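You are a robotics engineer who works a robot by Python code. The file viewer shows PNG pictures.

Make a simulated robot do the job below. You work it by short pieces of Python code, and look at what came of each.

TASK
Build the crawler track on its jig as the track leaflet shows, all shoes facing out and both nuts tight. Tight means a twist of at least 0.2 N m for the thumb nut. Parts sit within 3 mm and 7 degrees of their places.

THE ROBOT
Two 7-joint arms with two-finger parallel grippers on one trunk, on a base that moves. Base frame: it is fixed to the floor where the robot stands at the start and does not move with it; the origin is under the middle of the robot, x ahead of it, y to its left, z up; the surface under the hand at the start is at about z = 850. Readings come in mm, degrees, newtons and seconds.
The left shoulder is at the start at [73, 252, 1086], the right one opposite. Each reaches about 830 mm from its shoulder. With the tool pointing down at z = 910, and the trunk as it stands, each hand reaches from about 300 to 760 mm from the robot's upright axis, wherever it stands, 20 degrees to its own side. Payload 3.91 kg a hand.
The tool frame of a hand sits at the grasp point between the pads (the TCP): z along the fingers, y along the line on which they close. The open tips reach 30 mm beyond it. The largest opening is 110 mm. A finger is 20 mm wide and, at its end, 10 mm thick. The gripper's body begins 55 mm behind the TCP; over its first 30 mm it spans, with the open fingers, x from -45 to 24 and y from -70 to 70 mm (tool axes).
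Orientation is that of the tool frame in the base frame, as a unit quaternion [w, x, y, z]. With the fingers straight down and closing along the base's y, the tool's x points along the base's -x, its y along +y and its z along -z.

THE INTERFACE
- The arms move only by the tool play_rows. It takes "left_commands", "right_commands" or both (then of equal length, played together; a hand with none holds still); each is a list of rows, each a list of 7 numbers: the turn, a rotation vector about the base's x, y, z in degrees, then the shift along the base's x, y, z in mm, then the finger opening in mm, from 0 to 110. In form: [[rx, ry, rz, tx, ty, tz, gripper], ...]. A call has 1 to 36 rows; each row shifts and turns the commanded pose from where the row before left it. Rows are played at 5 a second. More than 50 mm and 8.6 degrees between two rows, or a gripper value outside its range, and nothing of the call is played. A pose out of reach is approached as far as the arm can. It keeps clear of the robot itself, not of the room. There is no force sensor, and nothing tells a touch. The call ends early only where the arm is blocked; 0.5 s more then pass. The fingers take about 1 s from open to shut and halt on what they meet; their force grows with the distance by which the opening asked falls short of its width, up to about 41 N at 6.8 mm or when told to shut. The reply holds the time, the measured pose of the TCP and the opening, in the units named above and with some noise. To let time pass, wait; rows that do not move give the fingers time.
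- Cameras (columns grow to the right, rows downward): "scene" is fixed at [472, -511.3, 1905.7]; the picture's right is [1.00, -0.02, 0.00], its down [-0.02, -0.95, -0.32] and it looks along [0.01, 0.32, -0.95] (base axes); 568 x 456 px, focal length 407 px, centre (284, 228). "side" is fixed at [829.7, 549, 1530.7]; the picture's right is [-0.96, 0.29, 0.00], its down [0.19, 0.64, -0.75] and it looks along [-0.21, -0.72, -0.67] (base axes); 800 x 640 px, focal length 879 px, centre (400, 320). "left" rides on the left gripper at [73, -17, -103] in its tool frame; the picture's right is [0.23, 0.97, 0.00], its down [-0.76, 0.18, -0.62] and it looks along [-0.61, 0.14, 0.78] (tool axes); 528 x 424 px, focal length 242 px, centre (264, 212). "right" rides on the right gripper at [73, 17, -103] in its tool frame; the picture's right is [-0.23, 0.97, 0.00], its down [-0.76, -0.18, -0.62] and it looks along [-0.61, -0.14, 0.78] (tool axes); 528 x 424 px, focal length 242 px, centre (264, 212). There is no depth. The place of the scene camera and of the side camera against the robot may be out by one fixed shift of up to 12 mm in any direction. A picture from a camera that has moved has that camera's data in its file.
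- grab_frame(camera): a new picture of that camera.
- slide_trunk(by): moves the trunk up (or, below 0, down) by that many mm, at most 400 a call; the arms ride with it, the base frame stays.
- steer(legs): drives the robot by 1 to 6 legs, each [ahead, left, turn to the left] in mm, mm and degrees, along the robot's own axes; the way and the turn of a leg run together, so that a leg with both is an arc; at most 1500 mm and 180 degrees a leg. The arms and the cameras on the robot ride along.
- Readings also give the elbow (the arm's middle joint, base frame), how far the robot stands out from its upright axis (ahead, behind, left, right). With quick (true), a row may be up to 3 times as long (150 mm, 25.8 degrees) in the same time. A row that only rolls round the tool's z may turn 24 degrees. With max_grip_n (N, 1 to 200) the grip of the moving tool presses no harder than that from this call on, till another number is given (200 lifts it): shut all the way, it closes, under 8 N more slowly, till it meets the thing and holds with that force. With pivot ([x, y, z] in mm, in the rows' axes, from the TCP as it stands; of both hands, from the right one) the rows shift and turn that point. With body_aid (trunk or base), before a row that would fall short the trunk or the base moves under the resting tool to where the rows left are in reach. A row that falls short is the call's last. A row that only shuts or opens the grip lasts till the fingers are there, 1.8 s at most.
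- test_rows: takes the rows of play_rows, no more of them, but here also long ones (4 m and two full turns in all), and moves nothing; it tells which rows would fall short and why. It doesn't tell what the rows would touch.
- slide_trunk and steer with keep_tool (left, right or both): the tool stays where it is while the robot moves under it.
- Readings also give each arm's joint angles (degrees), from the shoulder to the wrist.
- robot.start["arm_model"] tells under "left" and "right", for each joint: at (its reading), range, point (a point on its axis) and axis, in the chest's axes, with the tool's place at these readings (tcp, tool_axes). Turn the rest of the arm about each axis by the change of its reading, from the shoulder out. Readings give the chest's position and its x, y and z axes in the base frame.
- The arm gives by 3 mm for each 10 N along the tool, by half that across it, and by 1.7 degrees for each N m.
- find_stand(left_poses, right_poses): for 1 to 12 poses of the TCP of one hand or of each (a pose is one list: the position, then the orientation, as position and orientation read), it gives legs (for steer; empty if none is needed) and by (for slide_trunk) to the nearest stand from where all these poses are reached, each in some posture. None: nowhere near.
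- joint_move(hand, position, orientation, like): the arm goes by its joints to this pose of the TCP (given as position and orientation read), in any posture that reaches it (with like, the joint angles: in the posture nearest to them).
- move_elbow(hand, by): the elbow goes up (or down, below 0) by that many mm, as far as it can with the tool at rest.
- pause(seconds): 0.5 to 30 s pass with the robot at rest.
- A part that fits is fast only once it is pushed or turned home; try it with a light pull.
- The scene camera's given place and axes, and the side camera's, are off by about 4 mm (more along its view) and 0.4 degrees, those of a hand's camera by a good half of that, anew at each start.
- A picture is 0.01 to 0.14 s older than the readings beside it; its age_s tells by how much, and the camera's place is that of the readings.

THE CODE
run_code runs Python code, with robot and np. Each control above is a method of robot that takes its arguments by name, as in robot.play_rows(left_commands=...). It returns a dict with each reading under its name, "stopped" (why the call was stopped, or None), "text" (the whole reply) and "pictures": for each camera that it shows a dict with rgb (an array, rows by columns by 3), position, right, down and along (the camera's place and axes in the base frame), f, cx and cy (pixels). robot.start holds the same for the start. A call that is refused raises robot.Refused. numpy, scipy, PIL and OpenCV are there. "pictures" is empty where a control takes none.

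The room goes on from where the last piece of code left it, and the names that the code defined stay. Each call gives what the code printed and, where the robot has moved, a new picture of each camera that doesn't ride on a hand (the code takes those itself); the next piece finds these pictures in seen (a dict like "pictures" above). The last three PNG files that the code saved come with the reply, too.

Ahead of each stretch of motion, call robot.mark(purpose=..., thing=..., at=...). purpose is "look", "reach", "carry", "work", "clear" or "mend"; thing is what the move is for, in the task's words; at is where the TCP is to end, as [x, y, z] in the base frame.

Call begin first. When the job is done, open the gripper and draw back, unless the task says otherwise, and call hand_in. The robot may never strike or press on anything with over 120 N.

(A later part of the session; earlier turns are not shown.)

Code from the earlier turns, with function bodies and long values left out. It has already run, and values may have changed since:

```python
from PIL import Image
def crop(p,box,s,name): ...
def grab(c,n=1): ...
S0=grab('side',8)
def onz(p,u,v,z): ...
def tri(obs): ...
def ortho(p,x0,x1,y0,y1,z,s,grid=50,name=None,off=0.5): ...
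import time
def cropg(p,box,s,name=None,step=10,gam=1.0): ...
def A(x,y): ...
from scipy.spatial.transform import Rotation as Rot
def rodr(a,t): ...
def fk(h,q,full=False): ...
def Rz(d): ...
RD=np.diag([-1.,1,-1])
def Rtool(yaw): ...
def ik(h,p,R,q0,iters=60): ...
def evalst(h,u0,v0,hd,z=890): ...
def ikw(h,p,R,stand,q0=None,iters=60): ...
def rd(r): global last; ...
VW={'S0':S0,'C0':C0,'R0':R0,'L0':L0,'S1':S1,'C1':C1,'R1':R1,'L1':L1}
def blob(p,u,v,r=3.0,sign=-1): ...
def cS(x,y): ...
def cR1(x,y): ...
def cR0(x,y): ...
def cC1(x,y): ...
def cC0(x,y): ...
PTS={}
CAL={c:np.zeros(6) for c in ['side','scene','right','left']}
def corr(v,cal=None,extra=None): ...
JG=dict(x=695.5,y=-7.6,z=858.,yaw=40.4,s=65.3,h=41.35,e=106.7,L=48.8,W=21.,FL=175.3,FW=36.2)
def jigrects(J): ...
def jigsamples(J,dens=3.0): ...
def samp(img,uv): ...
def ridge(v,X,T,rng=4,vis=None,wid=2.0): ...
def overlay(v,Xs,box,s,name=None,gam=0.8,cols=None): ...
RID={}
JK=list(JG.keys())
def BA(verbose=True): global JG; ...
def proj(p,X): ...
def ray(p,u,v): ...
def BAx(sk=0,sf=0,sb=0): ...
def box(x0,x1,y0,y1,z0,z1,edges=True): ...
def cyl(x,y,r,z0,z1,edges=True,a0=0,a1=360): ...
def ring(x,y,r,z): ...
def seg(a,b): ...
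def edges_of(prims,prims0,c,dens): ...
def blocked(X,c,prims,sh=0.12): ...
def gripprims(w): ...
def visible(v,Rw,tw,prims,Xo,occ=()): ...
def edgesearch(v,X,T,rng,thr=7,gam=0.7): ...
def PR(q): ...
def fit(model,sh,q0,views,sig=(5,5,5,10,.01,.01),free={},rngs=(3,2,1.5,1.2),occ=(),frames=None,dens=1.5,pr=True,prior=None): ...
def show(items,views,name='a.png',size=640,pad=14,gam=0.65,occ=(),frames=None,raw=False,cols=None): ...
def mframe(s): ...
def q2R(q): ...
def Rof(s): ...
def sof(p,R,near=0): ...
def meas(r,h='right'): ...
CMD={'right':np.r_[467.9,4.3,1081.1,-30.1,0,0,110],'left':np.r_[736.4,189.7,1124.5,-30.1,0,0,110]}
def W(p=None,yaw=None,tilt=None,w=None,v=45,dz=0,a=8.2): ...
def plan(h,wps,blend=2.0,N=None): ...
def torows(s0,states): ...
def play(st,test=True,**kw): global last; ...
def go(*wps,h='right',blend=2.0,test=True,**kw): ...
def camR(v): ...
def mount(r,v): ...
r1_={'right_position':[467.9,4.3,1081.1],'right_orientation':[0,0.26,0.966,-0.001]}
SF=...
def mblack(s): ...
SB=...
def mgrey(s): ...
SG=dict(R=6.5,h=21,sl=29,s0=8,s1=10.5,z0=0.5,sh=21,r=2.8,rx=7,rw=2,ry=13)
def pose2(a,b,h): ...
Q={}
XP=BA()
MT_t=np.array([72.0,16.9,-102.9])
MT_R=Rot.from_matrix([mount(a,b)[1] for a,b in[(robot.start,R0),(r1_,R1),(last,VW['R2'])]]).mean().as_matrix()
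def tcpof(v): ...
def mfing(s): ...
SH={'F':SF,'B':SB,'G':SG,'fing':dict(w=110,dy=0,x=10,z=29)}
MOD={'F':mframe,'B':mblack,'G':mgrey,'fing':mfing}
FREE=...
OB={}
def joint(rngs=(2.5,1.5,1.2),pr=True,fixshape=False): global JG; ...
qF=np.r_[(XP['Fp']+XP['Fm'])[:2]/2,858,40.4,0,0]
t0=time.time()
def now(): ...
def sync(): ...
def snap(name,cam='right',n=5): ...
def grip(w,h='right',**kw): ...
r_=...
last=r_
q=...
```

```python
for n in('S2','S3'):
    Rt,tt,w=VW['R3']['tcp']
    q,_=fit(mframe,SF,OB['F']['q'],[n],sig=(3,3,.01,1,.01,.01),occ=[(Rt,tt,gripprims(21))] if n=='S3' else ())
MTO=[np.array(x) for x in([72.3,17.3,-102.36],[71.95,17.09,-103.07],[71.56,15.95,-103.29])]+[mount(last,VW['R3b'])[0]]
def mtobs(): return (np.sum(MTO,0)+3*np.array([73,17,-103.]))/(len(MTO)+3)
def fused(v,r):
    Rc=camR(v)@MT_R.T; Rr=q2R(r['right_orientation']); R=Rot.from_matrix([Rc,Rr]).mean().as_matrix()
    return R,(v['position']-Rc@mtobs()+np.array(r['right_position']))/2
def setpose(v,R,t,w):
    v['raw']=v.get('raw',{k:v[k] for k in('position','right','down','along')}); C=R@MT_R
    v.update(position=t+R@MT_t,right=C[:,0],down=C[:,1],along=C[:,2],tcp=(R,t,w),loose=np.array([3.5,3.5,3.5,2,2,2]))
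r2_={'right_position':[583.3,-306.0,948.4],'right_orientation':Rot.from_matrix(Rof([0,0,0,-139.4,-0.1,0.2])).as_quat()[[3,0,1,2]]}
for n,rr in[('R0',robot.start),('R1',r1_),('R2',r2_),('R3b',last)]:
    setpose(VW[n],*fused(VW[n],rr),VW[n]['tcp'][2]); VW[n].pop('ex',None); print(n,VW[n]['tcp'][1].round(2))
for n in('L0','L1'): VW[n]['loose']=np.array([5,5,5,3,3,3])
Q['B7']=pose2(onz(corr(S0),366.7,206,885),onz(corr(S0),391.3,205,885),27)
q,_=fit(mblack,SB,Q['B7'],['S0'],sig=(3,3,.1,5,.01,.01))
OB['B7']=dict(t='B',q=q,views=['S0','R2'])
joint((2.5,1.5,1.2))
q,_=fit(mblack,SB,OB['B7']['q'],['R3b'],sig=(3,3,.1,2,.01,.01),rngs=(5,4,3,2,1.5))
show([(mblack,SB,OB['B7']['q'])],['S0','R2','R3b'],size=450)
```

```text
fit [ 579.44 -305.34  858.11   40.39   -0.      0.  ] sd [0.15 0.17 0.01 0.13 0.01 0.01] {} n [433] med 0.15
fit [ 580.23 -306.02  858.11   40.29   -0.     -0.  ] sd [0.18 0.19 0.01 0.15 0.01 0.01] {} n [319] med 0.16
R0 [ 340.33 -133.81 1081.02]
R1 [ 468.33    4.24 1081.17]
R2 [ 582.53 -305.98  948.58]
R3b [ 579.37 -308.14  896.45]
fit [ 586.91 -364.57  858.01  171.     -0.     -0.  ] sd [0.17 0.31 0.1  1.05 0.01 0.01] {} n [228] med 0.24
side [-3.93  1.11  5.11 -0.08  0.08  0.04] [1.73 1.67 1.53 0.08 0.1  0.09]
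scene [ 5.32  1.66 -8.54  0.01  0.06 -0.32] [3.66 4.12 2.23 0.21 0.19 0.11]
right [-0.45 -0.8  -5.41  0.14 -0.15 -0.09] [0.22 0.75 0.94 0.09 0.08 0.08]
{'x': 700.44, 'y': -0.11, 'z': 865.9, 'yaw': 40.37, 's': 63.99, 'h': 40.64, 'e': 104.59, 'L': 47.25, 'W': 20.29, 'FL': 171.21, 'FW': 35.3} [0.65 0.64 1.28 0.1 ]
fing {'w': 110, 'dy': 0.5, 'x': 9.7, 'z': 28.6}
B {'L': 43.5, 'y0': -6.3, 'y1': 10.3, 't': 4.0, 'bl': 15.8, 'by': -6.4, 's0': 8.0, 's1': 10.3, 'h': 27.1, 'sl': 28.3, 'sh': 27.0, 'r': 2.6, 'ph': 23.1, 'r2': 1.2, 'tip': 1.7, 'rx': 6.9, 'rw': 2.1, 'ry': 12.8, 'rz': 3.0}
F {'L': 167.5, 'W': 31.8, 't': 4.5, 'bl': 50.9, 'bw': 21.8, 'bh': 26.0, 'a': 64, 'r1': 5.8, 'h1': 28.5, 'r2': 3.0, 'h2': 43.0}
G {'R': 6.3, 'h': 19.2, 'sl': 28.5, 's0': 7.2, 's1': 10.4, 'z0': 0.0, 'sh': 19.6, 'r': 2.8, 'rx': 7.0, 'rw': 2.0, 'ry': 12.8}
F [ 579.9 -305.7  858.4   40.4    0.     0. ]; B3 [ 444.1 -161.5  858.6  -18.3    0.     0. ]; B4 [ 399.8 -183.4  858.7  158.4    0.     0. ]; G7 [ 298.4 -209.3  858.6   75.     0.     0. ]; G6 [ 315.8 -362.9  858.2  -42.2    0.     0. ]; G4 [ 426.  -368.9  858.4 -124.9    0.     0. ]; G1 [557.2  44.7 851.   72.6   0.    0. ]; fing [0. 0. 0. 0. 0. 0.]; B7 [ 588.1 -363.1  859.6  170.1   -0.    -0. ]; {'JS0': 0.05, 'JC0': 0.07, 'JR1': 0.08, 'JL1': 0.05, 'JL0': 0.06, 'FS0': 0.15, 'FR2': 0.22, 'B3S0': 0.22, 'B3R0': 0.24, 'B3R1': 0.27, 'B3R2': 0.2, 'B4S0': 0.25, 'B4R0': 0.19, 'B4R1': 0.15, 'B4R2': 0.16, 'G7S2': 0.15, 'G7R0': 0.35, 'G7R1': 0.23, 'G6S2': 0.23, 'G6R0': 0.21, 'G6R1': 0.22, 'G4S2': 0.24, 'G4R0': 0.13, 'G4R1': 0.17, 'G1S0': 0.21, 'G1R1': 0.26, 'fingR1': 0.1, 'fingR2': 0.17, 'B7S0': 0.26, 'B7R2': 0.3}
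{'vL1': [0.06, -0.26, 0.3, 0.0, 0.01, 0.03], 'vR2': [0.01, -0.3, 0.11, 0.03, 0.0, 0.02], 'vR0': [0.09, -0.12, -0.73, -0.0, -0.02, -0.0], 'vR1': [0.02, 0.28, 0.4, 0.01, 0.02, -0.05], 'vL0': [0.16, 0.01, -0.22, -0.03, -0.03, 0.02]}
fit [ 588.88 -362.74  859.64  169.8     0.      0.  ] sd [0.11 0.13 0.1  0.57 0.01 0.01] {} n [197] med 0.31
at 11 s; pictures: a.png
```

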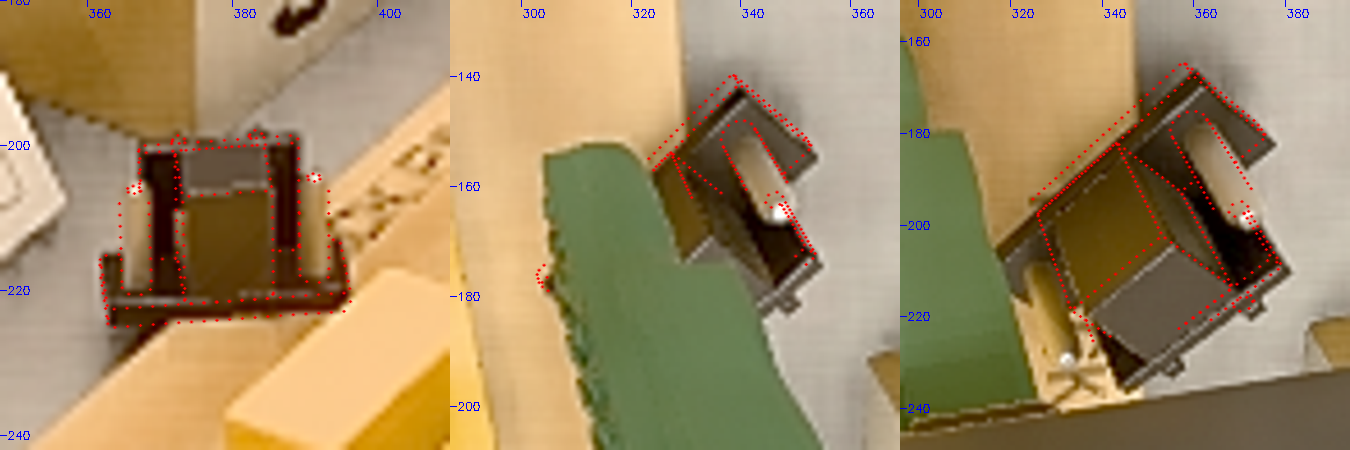

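```python
OB.pop('B7')
def HF(vn): R,t,w=VW[vn]['tcp']; return (R@RD,t)
def snap(name,cam='right',n=5):
    v=grab(cam,n); v['cam']=cam; v['name']=name
    if cam=='right':
        MTO.append(mount(last,v)[0]); setpose(v,*fused(v,last),last['right_width'])
        v['cmd']=CMD['right'].copy(); m=sof(v['tcp'][1],v['tcp'][0],CMD['right'][3]); v['st']=m
        print(name,'fused',m.round(2),'-cmd',(m-CMD['right'][:6]).round(2))
    VW[name]=v; return v
qh,_=fit(mframe,SF,np.r_[-2,0,-38,180,0,0],['R3b'],frames=[HF('R3b')],sig=(3,1,1,1,.3,.5),rngs=(4,3,2,1.5,1.2))
def J2W(u,v,z=0): return np.r_[np.array([JG['x'],JG['y']])+Rz(JG['yaw'])[:2,:2]@[u,v],z]
def handfor(qh,qw,near):
    """hand state that puts the held part (pose qh in hand) at world pose qw"""
    Rh,th=PR(qh);Rw,tw=PR(qw); H=Rw@Rh.T; return sof(tw-H@th,H@RD,near)
tg=handfor(qh,np.r_[J2W(0,0,873),JG['yaw'],0,0],-140); print(tg,CMD['right'])
robot.mark(purpose='carry',thing='track frame',at=[float(x) for x in tg[:3]-[0,0,11]])
go(W(dz=45,v=22),W(np.r_[tg[:2],945],tg[3],v=42),W(tg[:3],v=16))
snap('R4');snap('S4','side')
cropg(VW['R4'],(100,0,440,270),4,'a.png',step=20)
```

```text
fit [ -2.04  -0.05 -37.89 180.01  -0.14  -0.11] sd [0.13 0.08 0.28 0.08 0.17 0.19] {} n [368] med 0.23
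[ 698.80475761   -1.44752018  910.88330014 -139.63838934   -0.03534879   -0.17525839] [ 579.5 -305.4  895.5 -139.6    0.     0.     0. ]
r t 14.6 n 14 at [ 697.9   -4.7  914.  -139.8    0.2   -0.2] err [-0.9 -3.3  3.1 -0.1  0.2 -0.2] w 21.1 q [124  14 -91  83 -87  90  -1]
R4 fused [ 698.32   -4.63  913.19 -139.79    0.25   -0.18] -cmd [-0.49 -3.18  2.3  -0.15  0.25 -0.18]
at 15 s; pictures: scene, side, a.png
```

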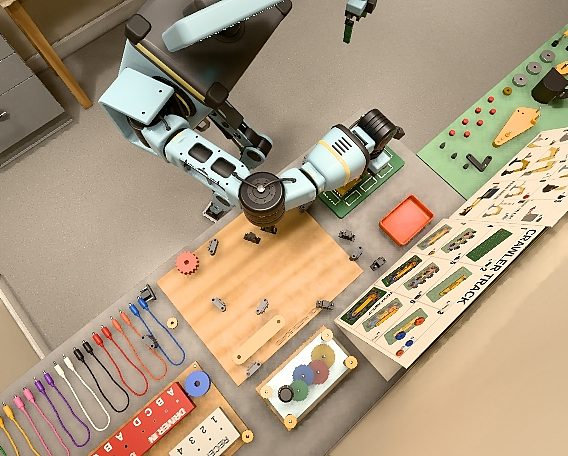

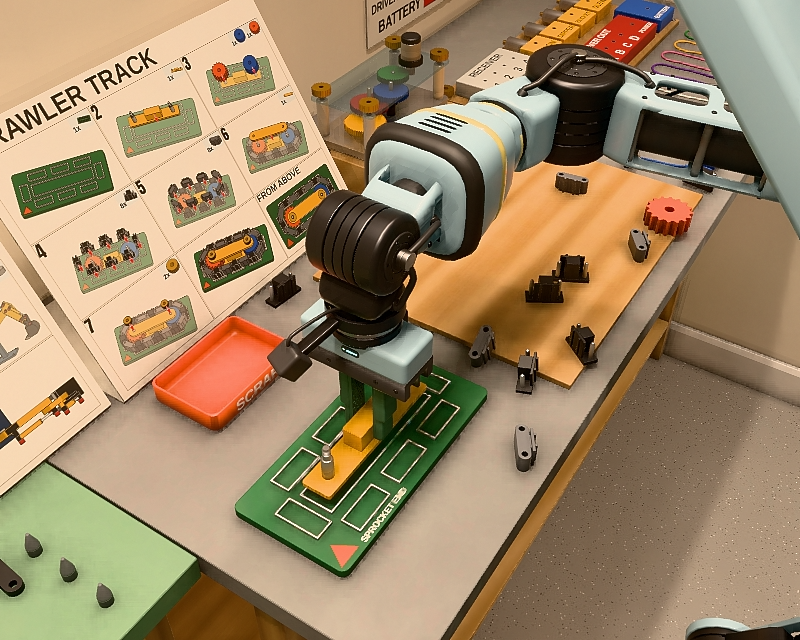

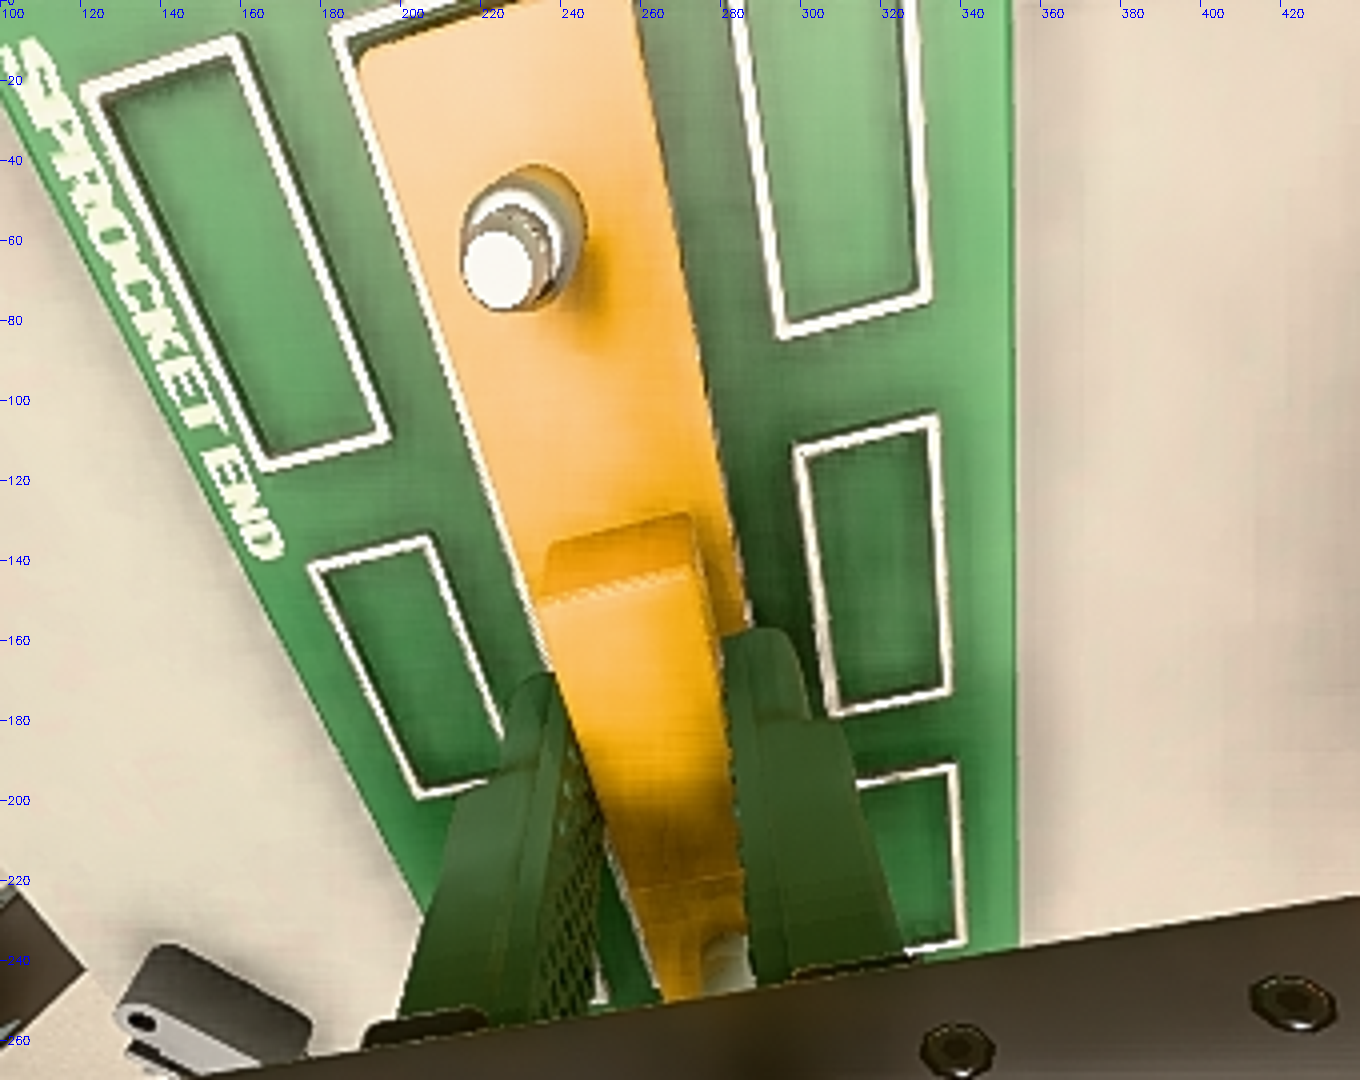

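```python
def corrx(vn): return corr(VW[vn],None,VW[vn].get('ex'))
PLACED={}
def occs(vn=None,held=None):
    o=[(*PR(q),MOD[t](SH[t])) for k,(t,q) in PLACED.items()]
    if held is not None:
        F=HF(vn); R,t=PR(held[1]); o.append((F[0]@R,F[0]@t+F[1],MOD[held[0]](SH[held[0]])))
    return o
def locjig(vn,held=None,rngs=(7,3,2,1.5),sig=(1.2,1.2,1.2,.12,.12,.12),apply=True):
    """correct the hand's pose of view vn from the jig's lines"""
    v=VW[vn]; Xj,Tj=jigsamples(JG); R0_,t0,w=v['tcp']; x=np.zeros(6); sig=np.array(sig)
    def vw(x):
        u=dict(v); R=Rot.from_rotvec(np.radians(x[3:])).as_matrix()@R0_; setpose(u,R,t0+x[:3],w); return corr(u)
    for rng in rngs:
        u=vw(x); vis=np.ones(len(Xj),bool)
        for d in(-1.8,1.8): vis&=visible(u,np.eye(3),np.zeros(3),[],Xj+d*np.cross([0,0,1.],Tj),occs(vn,held))
        idx,pos,n=ridge(u,Xj,Tj,rng=rng,vis=vis)
        if len(idx)<8: print('few lines',len(idx)); return None
        f=lambda x:((proj(vw(x),Xj[idx])-pos)*n).sum(1)
        r0=f(x); J=np.stack([(f(x+np.eye(6)[j]*.01)-r0)/.01 for j in range(6)],1); dx=np.zeros(6)
        for it in range(10):
            rr=r0+J@dx; ww=1/(1+(rr/(0.3*rng))**2)**2/0.5**2/max(1,len(idx)/50); H=J.T@(J*ww[:,None])+np.diag(1/sig**2); dx=np.linalg.solve(H,-J.T@(ww*r0)-x/sig**2)
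        x=x+dx
    print(vn,'locjig d',x.round(2),'sd',np.sqrt(np.diag(np.linalg.inv(H))).round(2),'n',len(idx),'med',np.median(np.abs(rr)).round(2))
    v['rid']=(idx,pos,n); v['fus']=v.get('fus',(R0_,t0,w))
    if apply:
        R=Rot.from_rotvec(np.radians(x[3:])).as_matrix()@R0_; setpose(v,R,t0+x[:3],w); v['st']=sof(t0+x[:3],R,CMD['right'][3]); print('   st',v['st'].round(2),'-cmd',(v['st']-v['cmd'][:6]).round(2))
    return x
locjig('R4',('F',qh))
qh2,_=fit(mframe,SF,qh,['R4'],frames=[HF('R4')],sig=(1,1,1,1,.3,.5),rngs=(2,1.5,1.2))
def world(vn,qh):
    F=HF(vn);R,t=PR(qh); return sof(F[0]@t+F[1],F[0]@R@RD,0)
def W2J(q): return np.r_[Rz(JG['yaw'])[:2,:2].T@(q[:2]-[JG['x'],JG['y']]),q[2],(q[3]-JG['yaw']+180)%360-180,q[4:6]]
qw=world('R4',qh2); print('frame in jig coords',W2J(qw).round(2))
gocc=lambda vn:[(VW[vn]['tcp'][0],VW[vn]['tcp'][1],gripprims(VW[vn]['tcp'][2])+[box(-45,45,-75,75,-400,-54)])]
qs,_=fit(mframe,SF,qw,['S4'],sig=(2,2,.01,1,.01,.01),occ=gocc('R4')); print(W2J(qs).round(2))
for a,b,c in[((526,1050),(1138,596),(1025,211)),((668,1056),(1146,703),(1030,262))]: pass
for a,b,c in[((526,1050),(1146,703),(1030,262)),((668,1056),(1138,596),(1025,211))]:
    print(tri([(corrx('S0'),*A(*a)),(corrx('L1'),20+b[0]/6,10+b[1]/6),(corrx('R1'),260+c[0]/6,150+c[1]/6)]))
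Xj,Tj=jigsamples(JG); R_,t_=PR(qw); pm=mframe(SF); Xo,_=edges_of(pm,pm,R_.T@(VW['R4']['position']-t_),1.5)
overlay(corr(VW['R4']),[Xj,Xo@R_.T+t_],(110,0,360,210),5.2,'a.png')
show([(mframe,SF,qw)],['S4'],'b.png',size=900,occ=gocc('R4'))
```

```text
R4 locjig d [0.37 0.17 0.09 0.01 0.01 0.03] sd [0.13 0.13 0.18 0.11 0.11 0.06] n 139 med 0.06
   st [ 698.69   -4.46  913.27 -139.76    0.26   -0.16] -cmd [-0.12 -3.02  2.39 -0.12  0.26 -0.16]
fit [ -2.24   0.34 -37.17 180.14  -0.18   0.07] sd [0.07 0.08 0.25 0.08 0.14 0.14] {} n [378] med 0.16
frame in jig coords [ -1.72  -2.46 876.12   0.01   0.44  -0.1 ]
fit [700.57  -2.06 876.12  40.3    0.44  -0.1 ] sd [0.17 0.17 0.01 0.22 0.01 0.01] {} n [239] med 0.16
[ -1.16  -1.57 876.12  -0.07   0.44  -0.1 ]
(array([762.21455596, 100.82774559, 860.88480086]), [array([1.2, 1.3]), array([ 1. , -1.3]), array([-1. ,  2.3])])
(array([739.32287062, 108.39040318, 862.48165987]), [array([ 0. , -0.3]), array([0.2, 0. ]), array([-0.1, -0. ])])
at 15 s; pictures: a.png, b.png
```

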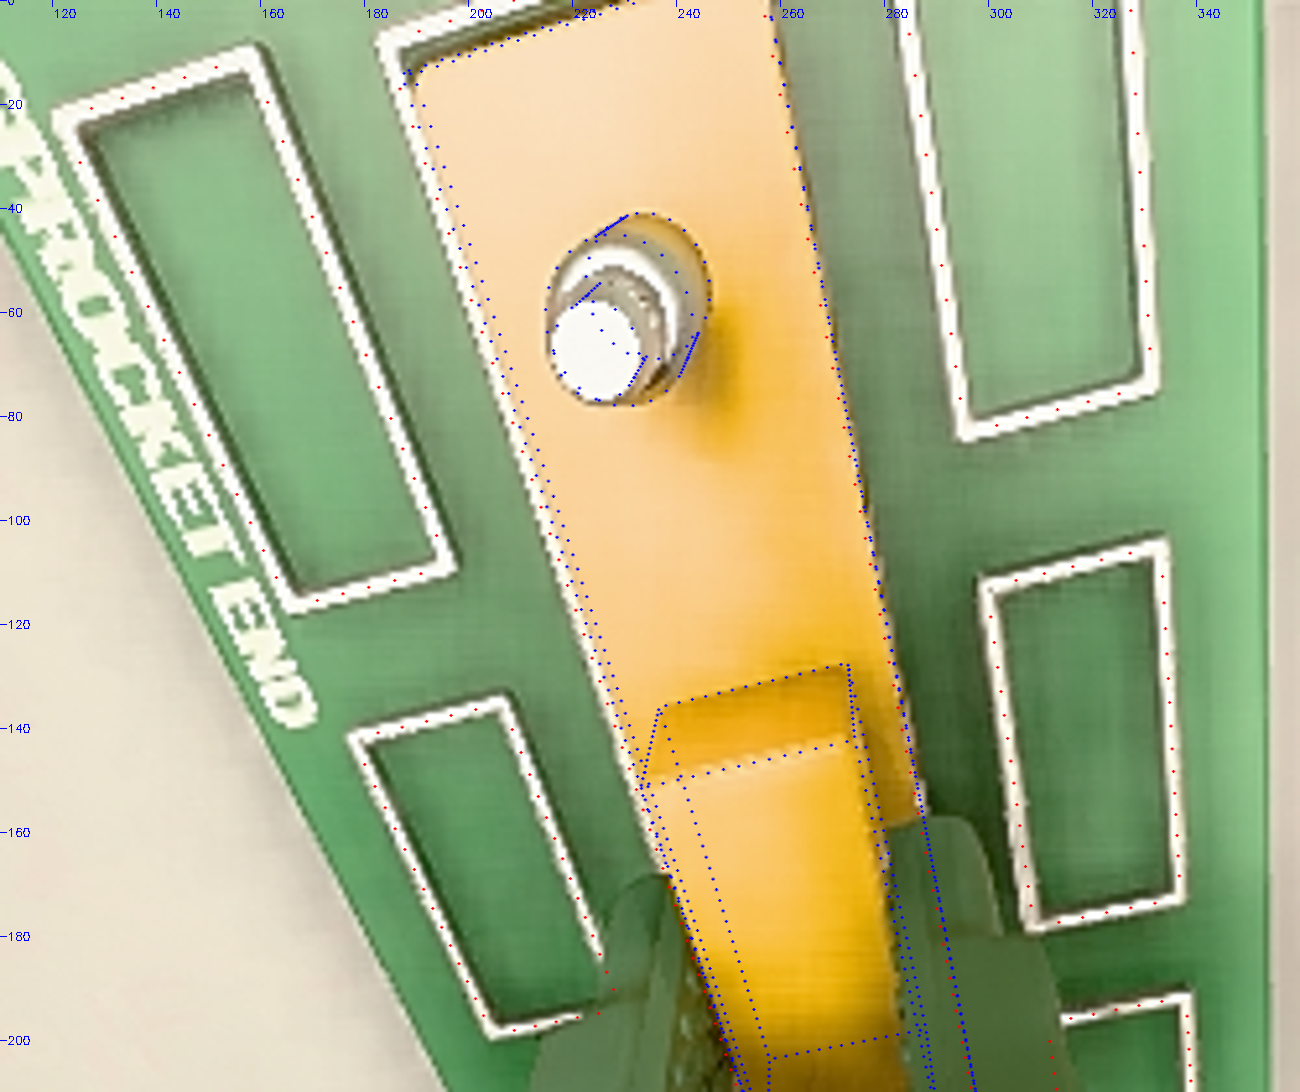

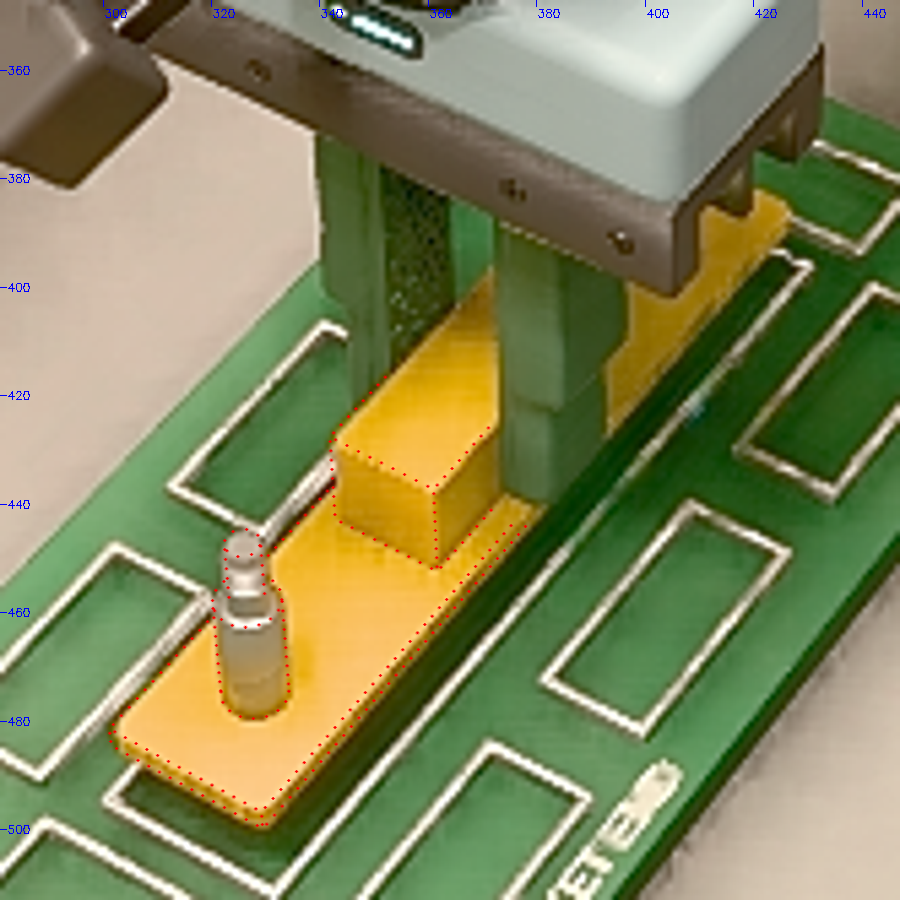

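```python
def rebase(vn): CMD['right'][:6]=VW[vn]['st']; VW[vn]['cmd']=CMD['right'].copy()
def gos(s,v=15,w=None,**kw): return go(W(s[:3],s[3],s[4:6],w=w,v=v),**kw)
rebase('R4')
qh=np.r_[-2.15,0.15,-37.9,180.1,-0.1,0]
print(W2J(world('R4',qh)).round(2))
ZP=862.6
gos(handfor(qh,np.r_[J2W(0,0,868),JG['yaw'],0,0],-140),v=6)
snap('R5');snap('S5','side'); locjig('R5',('F',qh))
qh2,_=fit(mframe,SF,qh,['R5'],frames=[HF('R5')],sig=(1,1,.2,1,.2,.2),rngs=(2,1.5,1.2))
qw=world('R5',qh2); print('frame in jig coords',W2J(qw).round(2))
qs,_=fit(mframe,SF,qw,['S5'],sig=(2,2,.01,1,.01,.01),occ=gocc('R5')); print(W2J(qs).round(2))
cropg(VW['R5'],(140,0,340,200),5,'a.png',step=20)
```

```text
[ -1.81  -2.28 875.38  -0.03   0.33  -0.1 ]
r t 15.5 n 3 at [ 697.8   -1.3  903.6 -139.8   -0.3   -0.1] err [-0.9  0.  -2.3 -0.  -0.2 -0.1] w 21.1 q [124  14 -91  83 -88  90  -1]
R5 fused [ 698.02   -1.07  903.94 -139.73   -0.26   -0.06] -cmd [-0.64  0.26 -1.96  0.01 -0.18 -0.  ]
R5 locjig d [ 1.4  -0.14  0.25  0.01 -0.01  0.02] sd [0.12 0.11 0.17 0.11 0.11 0.06] n 158 med 0.08
   st [ 699.41   -1.21  904.19 -139.71   -0.25   -0.08] -cmd [ 0.75  0.13 -1.71  0.03 -0.18 -0.01]
fit [ -2.1   -0.1  -37.85 179.94  -0.15   0.  ] sd [0.1  0.1  0.17 0.1  0.14 0.14] {} n [349] med 0.28
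frame in jig coords [  0.54  -0.24 866.33  -0.14  -0.14   0.02]
fit [701.25   0.04 866.33  40.22  -0.14   0.02] sd [0.18 0.19 0.01 0.23 0.01 0.01] {} n [241] med 0.22
[  0.72  -0.41 866.33  -0.14  -0.14   0.02]
at 16 s; pictures: scene, side, a.png
```

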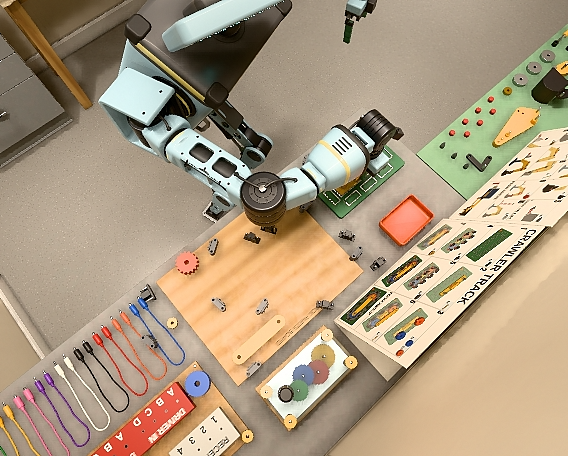

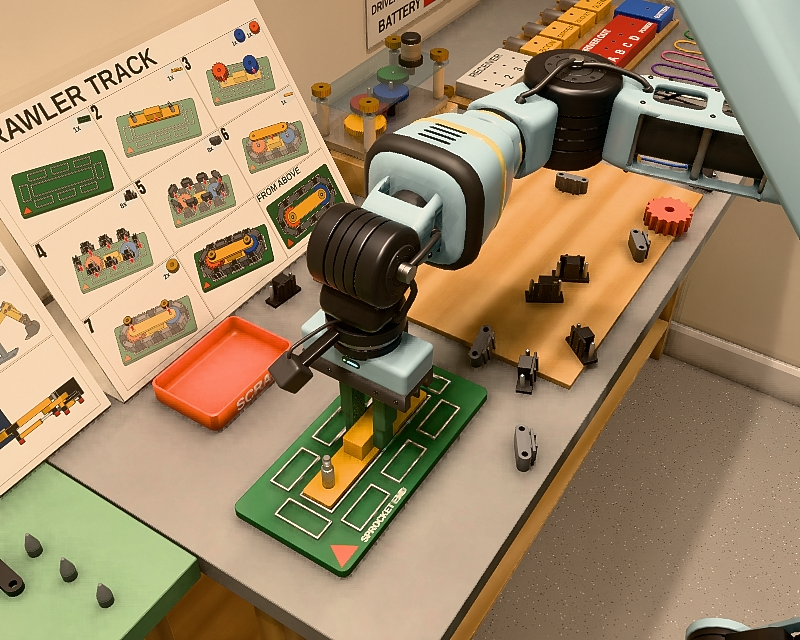

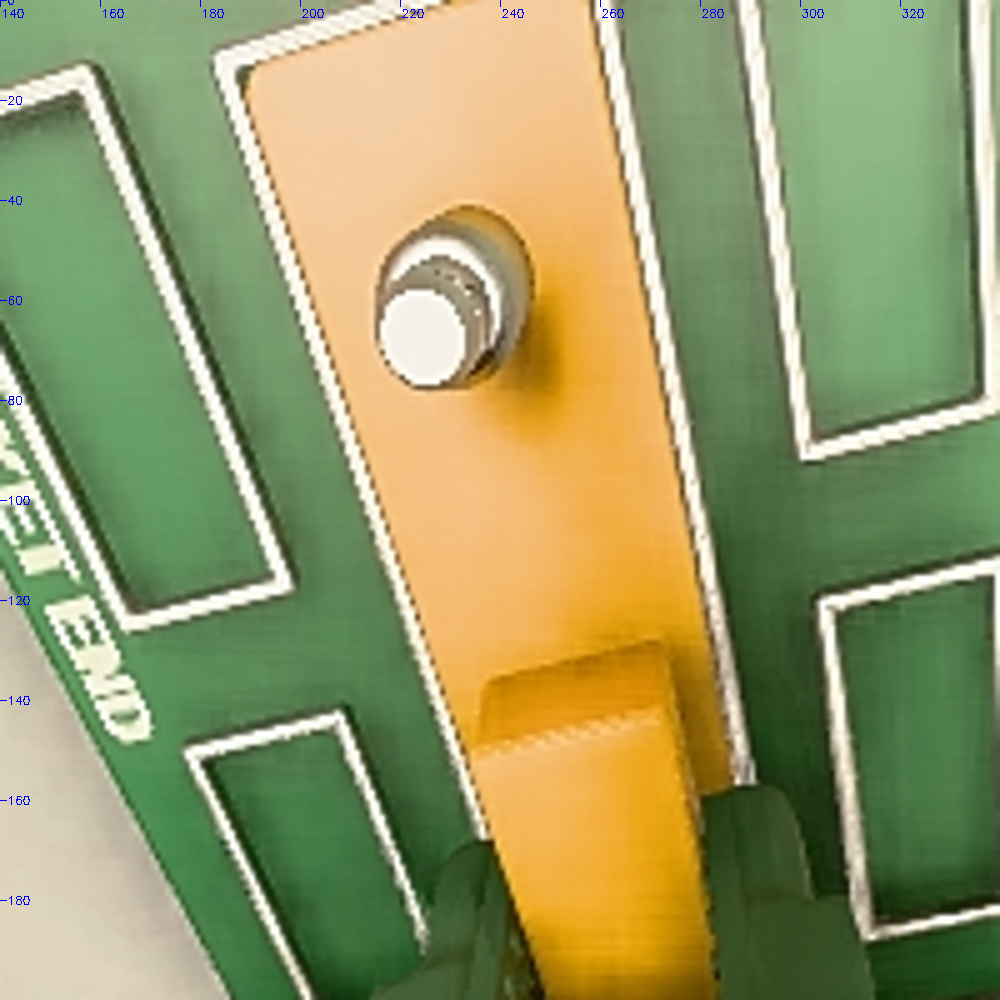

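```python
rebase('R5')
robot.mark(purpose='work',thing='track frame',at=[699,-1.3,900])
s=CMD['right'].copy(); s[:2]+=Rz(JG['yaw'])[:2,:2]@[-0.5,0.3]; s[3]+=0.1
go(W(s[:3]-[0,0,1],s[3],v=1.5),W(s[:3]-[0,0,7.5],v=3),blend=1)
snap('R6');snap('S6','side'); locjig('R6',('F',qh))
qh2,_=fit(mframe,SF,qh,['R6'],frames=[HF('R6')],sig=(1,1,.5,1,.2,.2),rngs=(2,1.5,1.2))
qw=world('R6',qh2); print('frame in jig coords',W2J(qw).round(2))
qs,_=fit(mframe,SF,qw,['S6'],sig=(2,2,.01,1,.01,.01),occ=gocc('R6')); print(W2J(qs).round(2))
a=cropg(VW['R6'],(140,0,340,200),3.5,step=20); b=cropg(VW['S6'],(285,380,425,520),5,step=20); Image.fromarray(np.hstack([a,b])).save('a.png')
```

```text
r t 16.5 n 4 at [ 697.8   -1.   900.5 -139.8   -0.2   -0.1] err [-1.   0.3  3.8 -0.2  0.  -0. ] w 21.1 q [123  14 -92  83 -88  89  -1]
R6 fused [ 698.41   -1.06  900.39 -139.73   -0.13   -0.13] -cmd [-0.42  0.24  3.7  -0.13  0.12 -0.06]
R6 locjig d [ 0.41 -0.5   0.29  0.01  0.    0.01] sd [0.11 0.11 0.16 0.1  0.11 0.06] n 128 med 0.06
   st [ 698.83   -1.56  900.69 -139.72   -0.12   -0.13] -cmd [-0.01 -0.25  3.99 -0.12  0.13 -0.05]
fit [ -2.15   0.04 -37.74 180.05  -0.21   0.05] sd [0.07 0.08 0.23 0.08 0.13 0.12] {} n [370] med 0.17
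frame in jig coords [  0.    -0.22 862.95  -0.04   0.07  -0.03]
fit [700.32  -0.25 862.95  40.13   0.07  -0.03] sd [0.18 0.19 0.01 0.22 0.01 0.01] {} n [238] med 0.23
[ -0.18  -0.03 862.95  -0.23   0.07  -0.03]
at 17 s; pictures: scene, side, a.png
```

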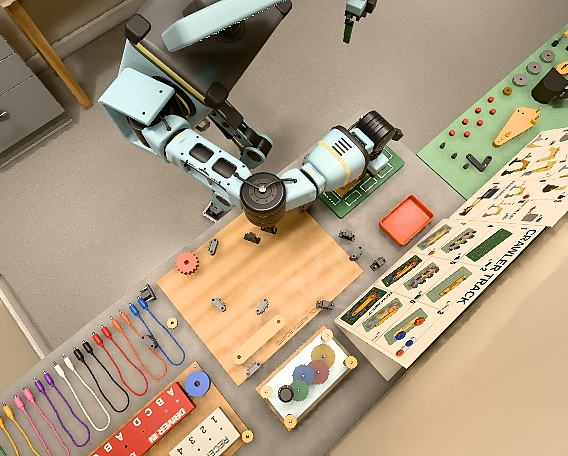

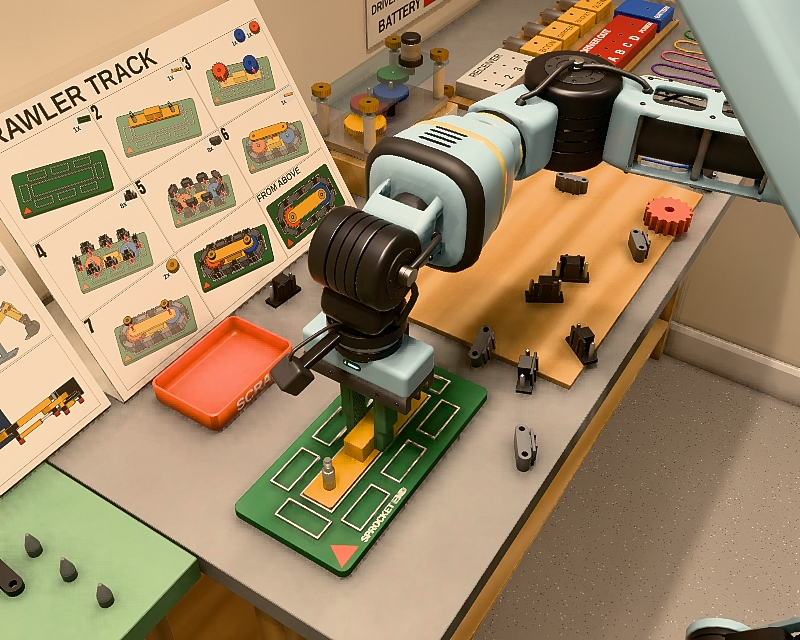

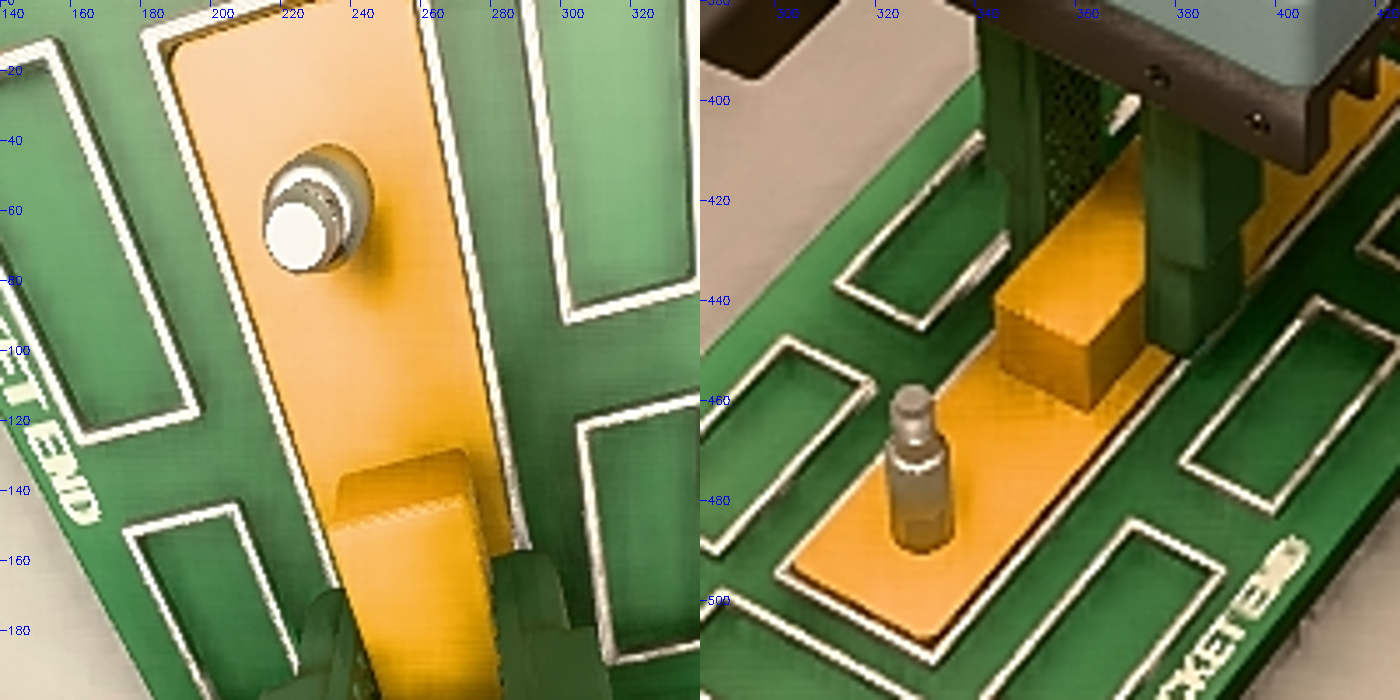

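```python
ZP=862.9
PLACED['F']=('F',np.r_[J2W(0,-0.15,ZP),JG['yaw']-0.08,0,0])
a=ortho(corrx('S2'),182,282,-303,-203,881.5,5,grid=20); b=ortho(corrx('R0'),182,282,-303,-203,881.5,5,grid=20)
c=ortho(corrx('S2'),220,320,-600,-500,885,5,grid=20); d=ortho(corrx('C1'),220,320,-600,-500,885,5,grid=20)
Image.fromarray(np.vstack([np.hstack([a,b]),np.hstack([c,d])])).save('a.png')
cropg(VW['S2'],(430,20,620,150),7,'b.png',gam=0.7)
```

```text
at 17 s; pictures: a.png, b.png
```

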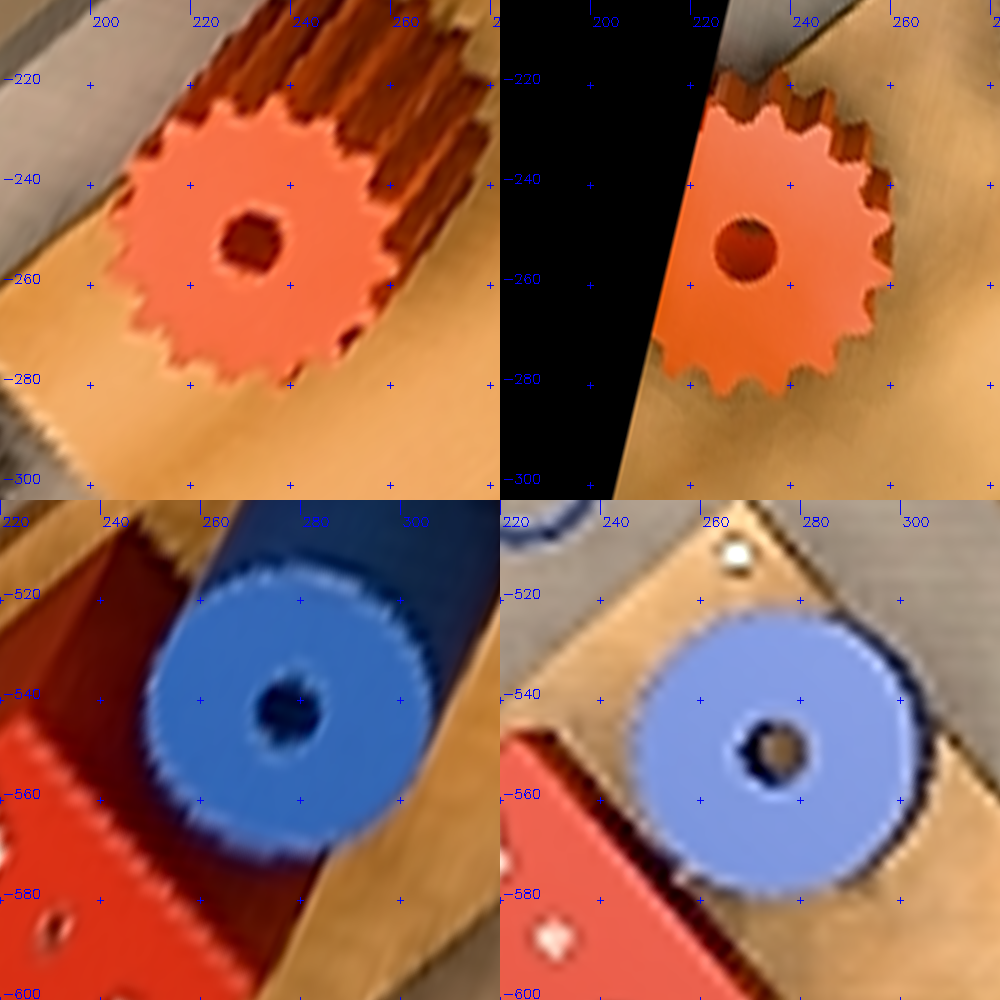

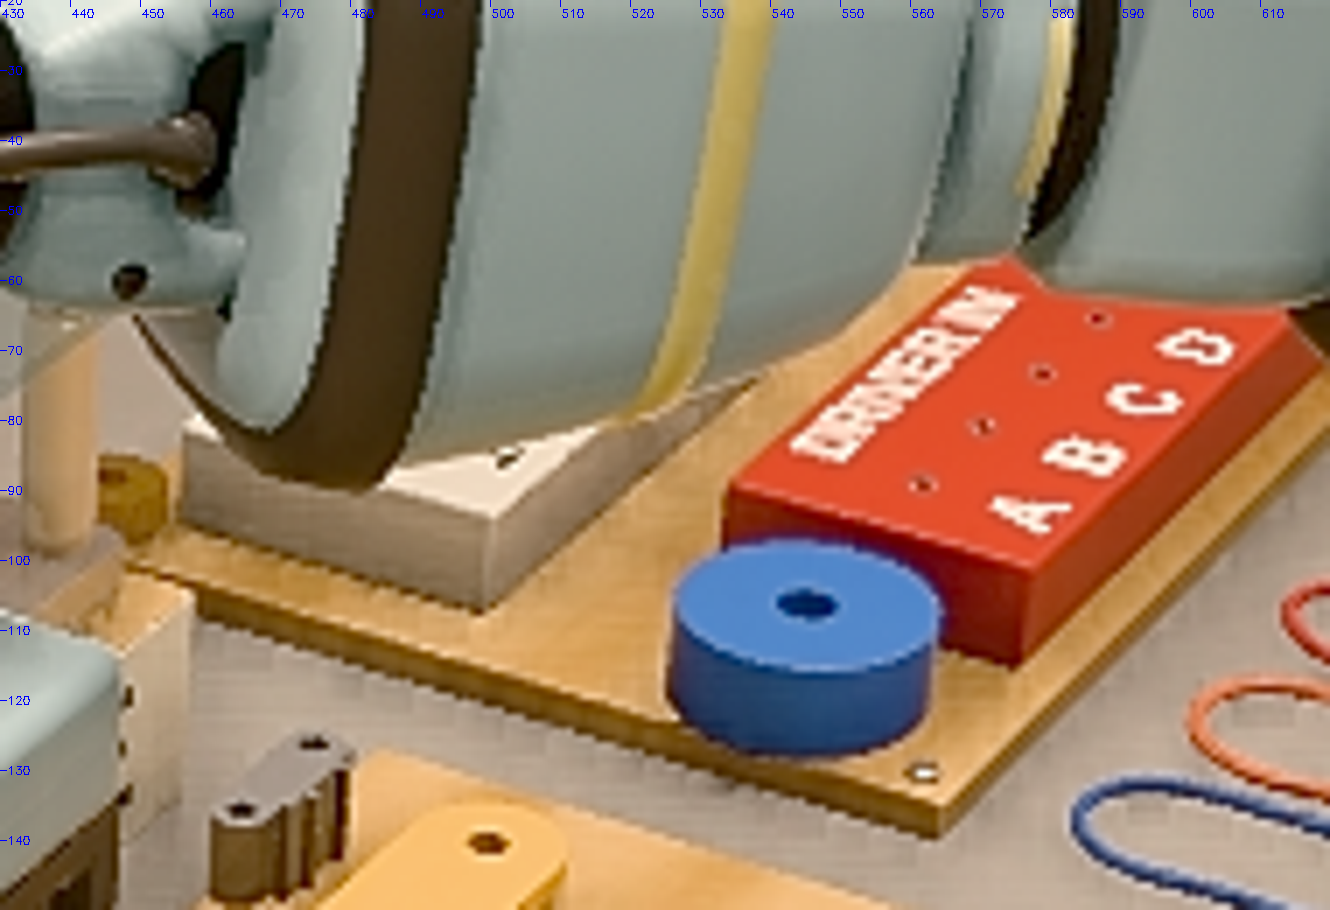

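```python
def mspr(s):
    p=[cyl(0,0,s['r0'],0,s['h'],False),ring(0,0,s['r'],s['h'])]
    def P_(r,y,a,z): return np.r_[Rz(a)[:2,:2]@[r,y],z]
    for k in range(16):
        a=22.5*k+11.25
        for g in(-1,1): p.append(seg(P_(s['r0']+.3,g*s['w0'],a,s['h']),P_(s['r1'],g*s['w1'],a,s['h'])))
        p+=[seg(P_(s['r1'],-s['w1'],a,s['h']),P_(s['r1'],s['w1'],a,s['h'])),seg(P_(s['r0'],-1.5,a+11.25,s['h']),P_(s['r0'],1.5,a+11.25,s['h']))]
    return p
def midl(s): return [cyl(0,0,s['R'],0,s['h']),ring(0,0,s['r'],s['h'])]
SH['S']=dict(r0=25.5,r1=29.3,r=6.3,h=23,w0=3,w1=1.1); MOD['S']=mspr
SH['I']=dict(R=28.5,r=6.3,h=23); MOD['I']=midl
Q['S'],SH['S']=fit(mspr,SH['S'],np.r_[231.8,-252.5,858.4,0,0,0],['R0','S2'],sig=(2,2,1,3,.01,.01),free=dict(r0=1,r1=1,r=1,w0=.5,w1=.3))
Q['I'],SH['I']=fit(midl,SH['I'],np.r_[274.5,-549.5,858.4,0,0,0],['C1','S4'],sig=(2,2,1,.01,.01,.01),free=dict(R=1,r=1,h=1.5))
def curstand(): return (np.array(last['robot x, y, heading'][:2]),last['robot x, y, heading'][2])
def j7(s,q0=None):
    q0=np.array(last['right_joint angles']) if q0 is None else q0
    q,e,el=ikw('right',s[:3],Rof(s),curstand(),q0); return q.round().astype(int),round(e,1),el.round()
for y in(-135,-157.5,-180): print(y,j7(np.r_[231.8,-252.7,920,y,0,0]))
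def relgo(w,*wps,blend=2.0,**kw):
    s=CMD['right'].copy(); s[6]=w; old=CMD['right']; CMD['right']=s; st=plan('right',wps,blend); CMD['right']=old
    return play({'right':np.vstack([s[None],st])},**kw)
robot.mark(purpose='reach',thing='sprocket',at=[231.8,-252.7,894])
relgo(40,W(dz=58,v=22),W([300,-225,955],-155,[0,0],w=76),W([231.8,-252.7,945],-157.5,v=30),W([231.8,-252.7,925],v=16))
snap('R7');snap('S7','side')
q,_=fit(mspr,SH['S'],Q['S'],['R7'],sig=(3,3,1,3,.01,.01),rngs=(5,4,3,2,1.5,1.2)); 
fit(mframe,SF,PLACED['F'][1],['S7'],sig=(2,2,.01,1,.01,.01)); print(PLACED['F'][1])
show([(mspr,SH['S'],q)],['R7'],raw=True,pad=40)
```

```text
fit [ 231.6  -253.28  857.46    1.      0.     -0.  ] sd [0.14 0.21 0.31 0.35 0.01 0.01] {'r0': 25.54, 'r1': 29.57, 'r': 6.25, 'w0': 3.16, 'w1': 1.18} n [95, 80] med 0.11
fit [ 274.03 -550.54  858.46   -0.      0.     -0.  ] sd [0.42 0.38 0.85 0.01 0.01 0.01] {'R': 28.67, 'r': 6.34, 'h': 23.18} n [151, 38] med 0.13
-135 (array([ 91, 117, -65, 137, -82,  80, -53]), np.float64(0.0), array([ -64., -181., 1161.]))
-157.5 (array([ 91, 117, -65, 137, -82,  80, -31]), np.float64(0.0), array([ -64., -181., 1161.]))
-180 (array([ 91, 117, -65, 137, -82,  80,  -8]), np.float64(0.0), array([ -64., -181., 1161.]))
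r t 21.1 n 20 at [ 230.9 -252.6  924.9 -157.4    0.1    0. ] err [-0.9  0.1 -0.1  0.1  0.1  0. ] w 76.4 q [130 113 -88 136 -86  99 -29]
R7 fused [ 230.95 -252.48  925.5  -157.39    0.14    0.01] -cmd [-0.85  0.22  0.5   0.11  0.14  0.01]
fit [ 231.24 -254.11  857.22    1.13    0.     -0.  ] sd [0.25 0.11 0.51 0.25 0.01 0.01] {} n [128] med 0.14
fit [700.55  -0.27 862.9   40.24  -0.    -0.  ] sd [0.11 0.11 0.01 0.08 0.01 0.01] {} n [466] med 0.25
[700.53417268  -0.22498481 862.9         40.28785792   0.           0.        ]
at 21 s; pictures: scene, side, a.png
```

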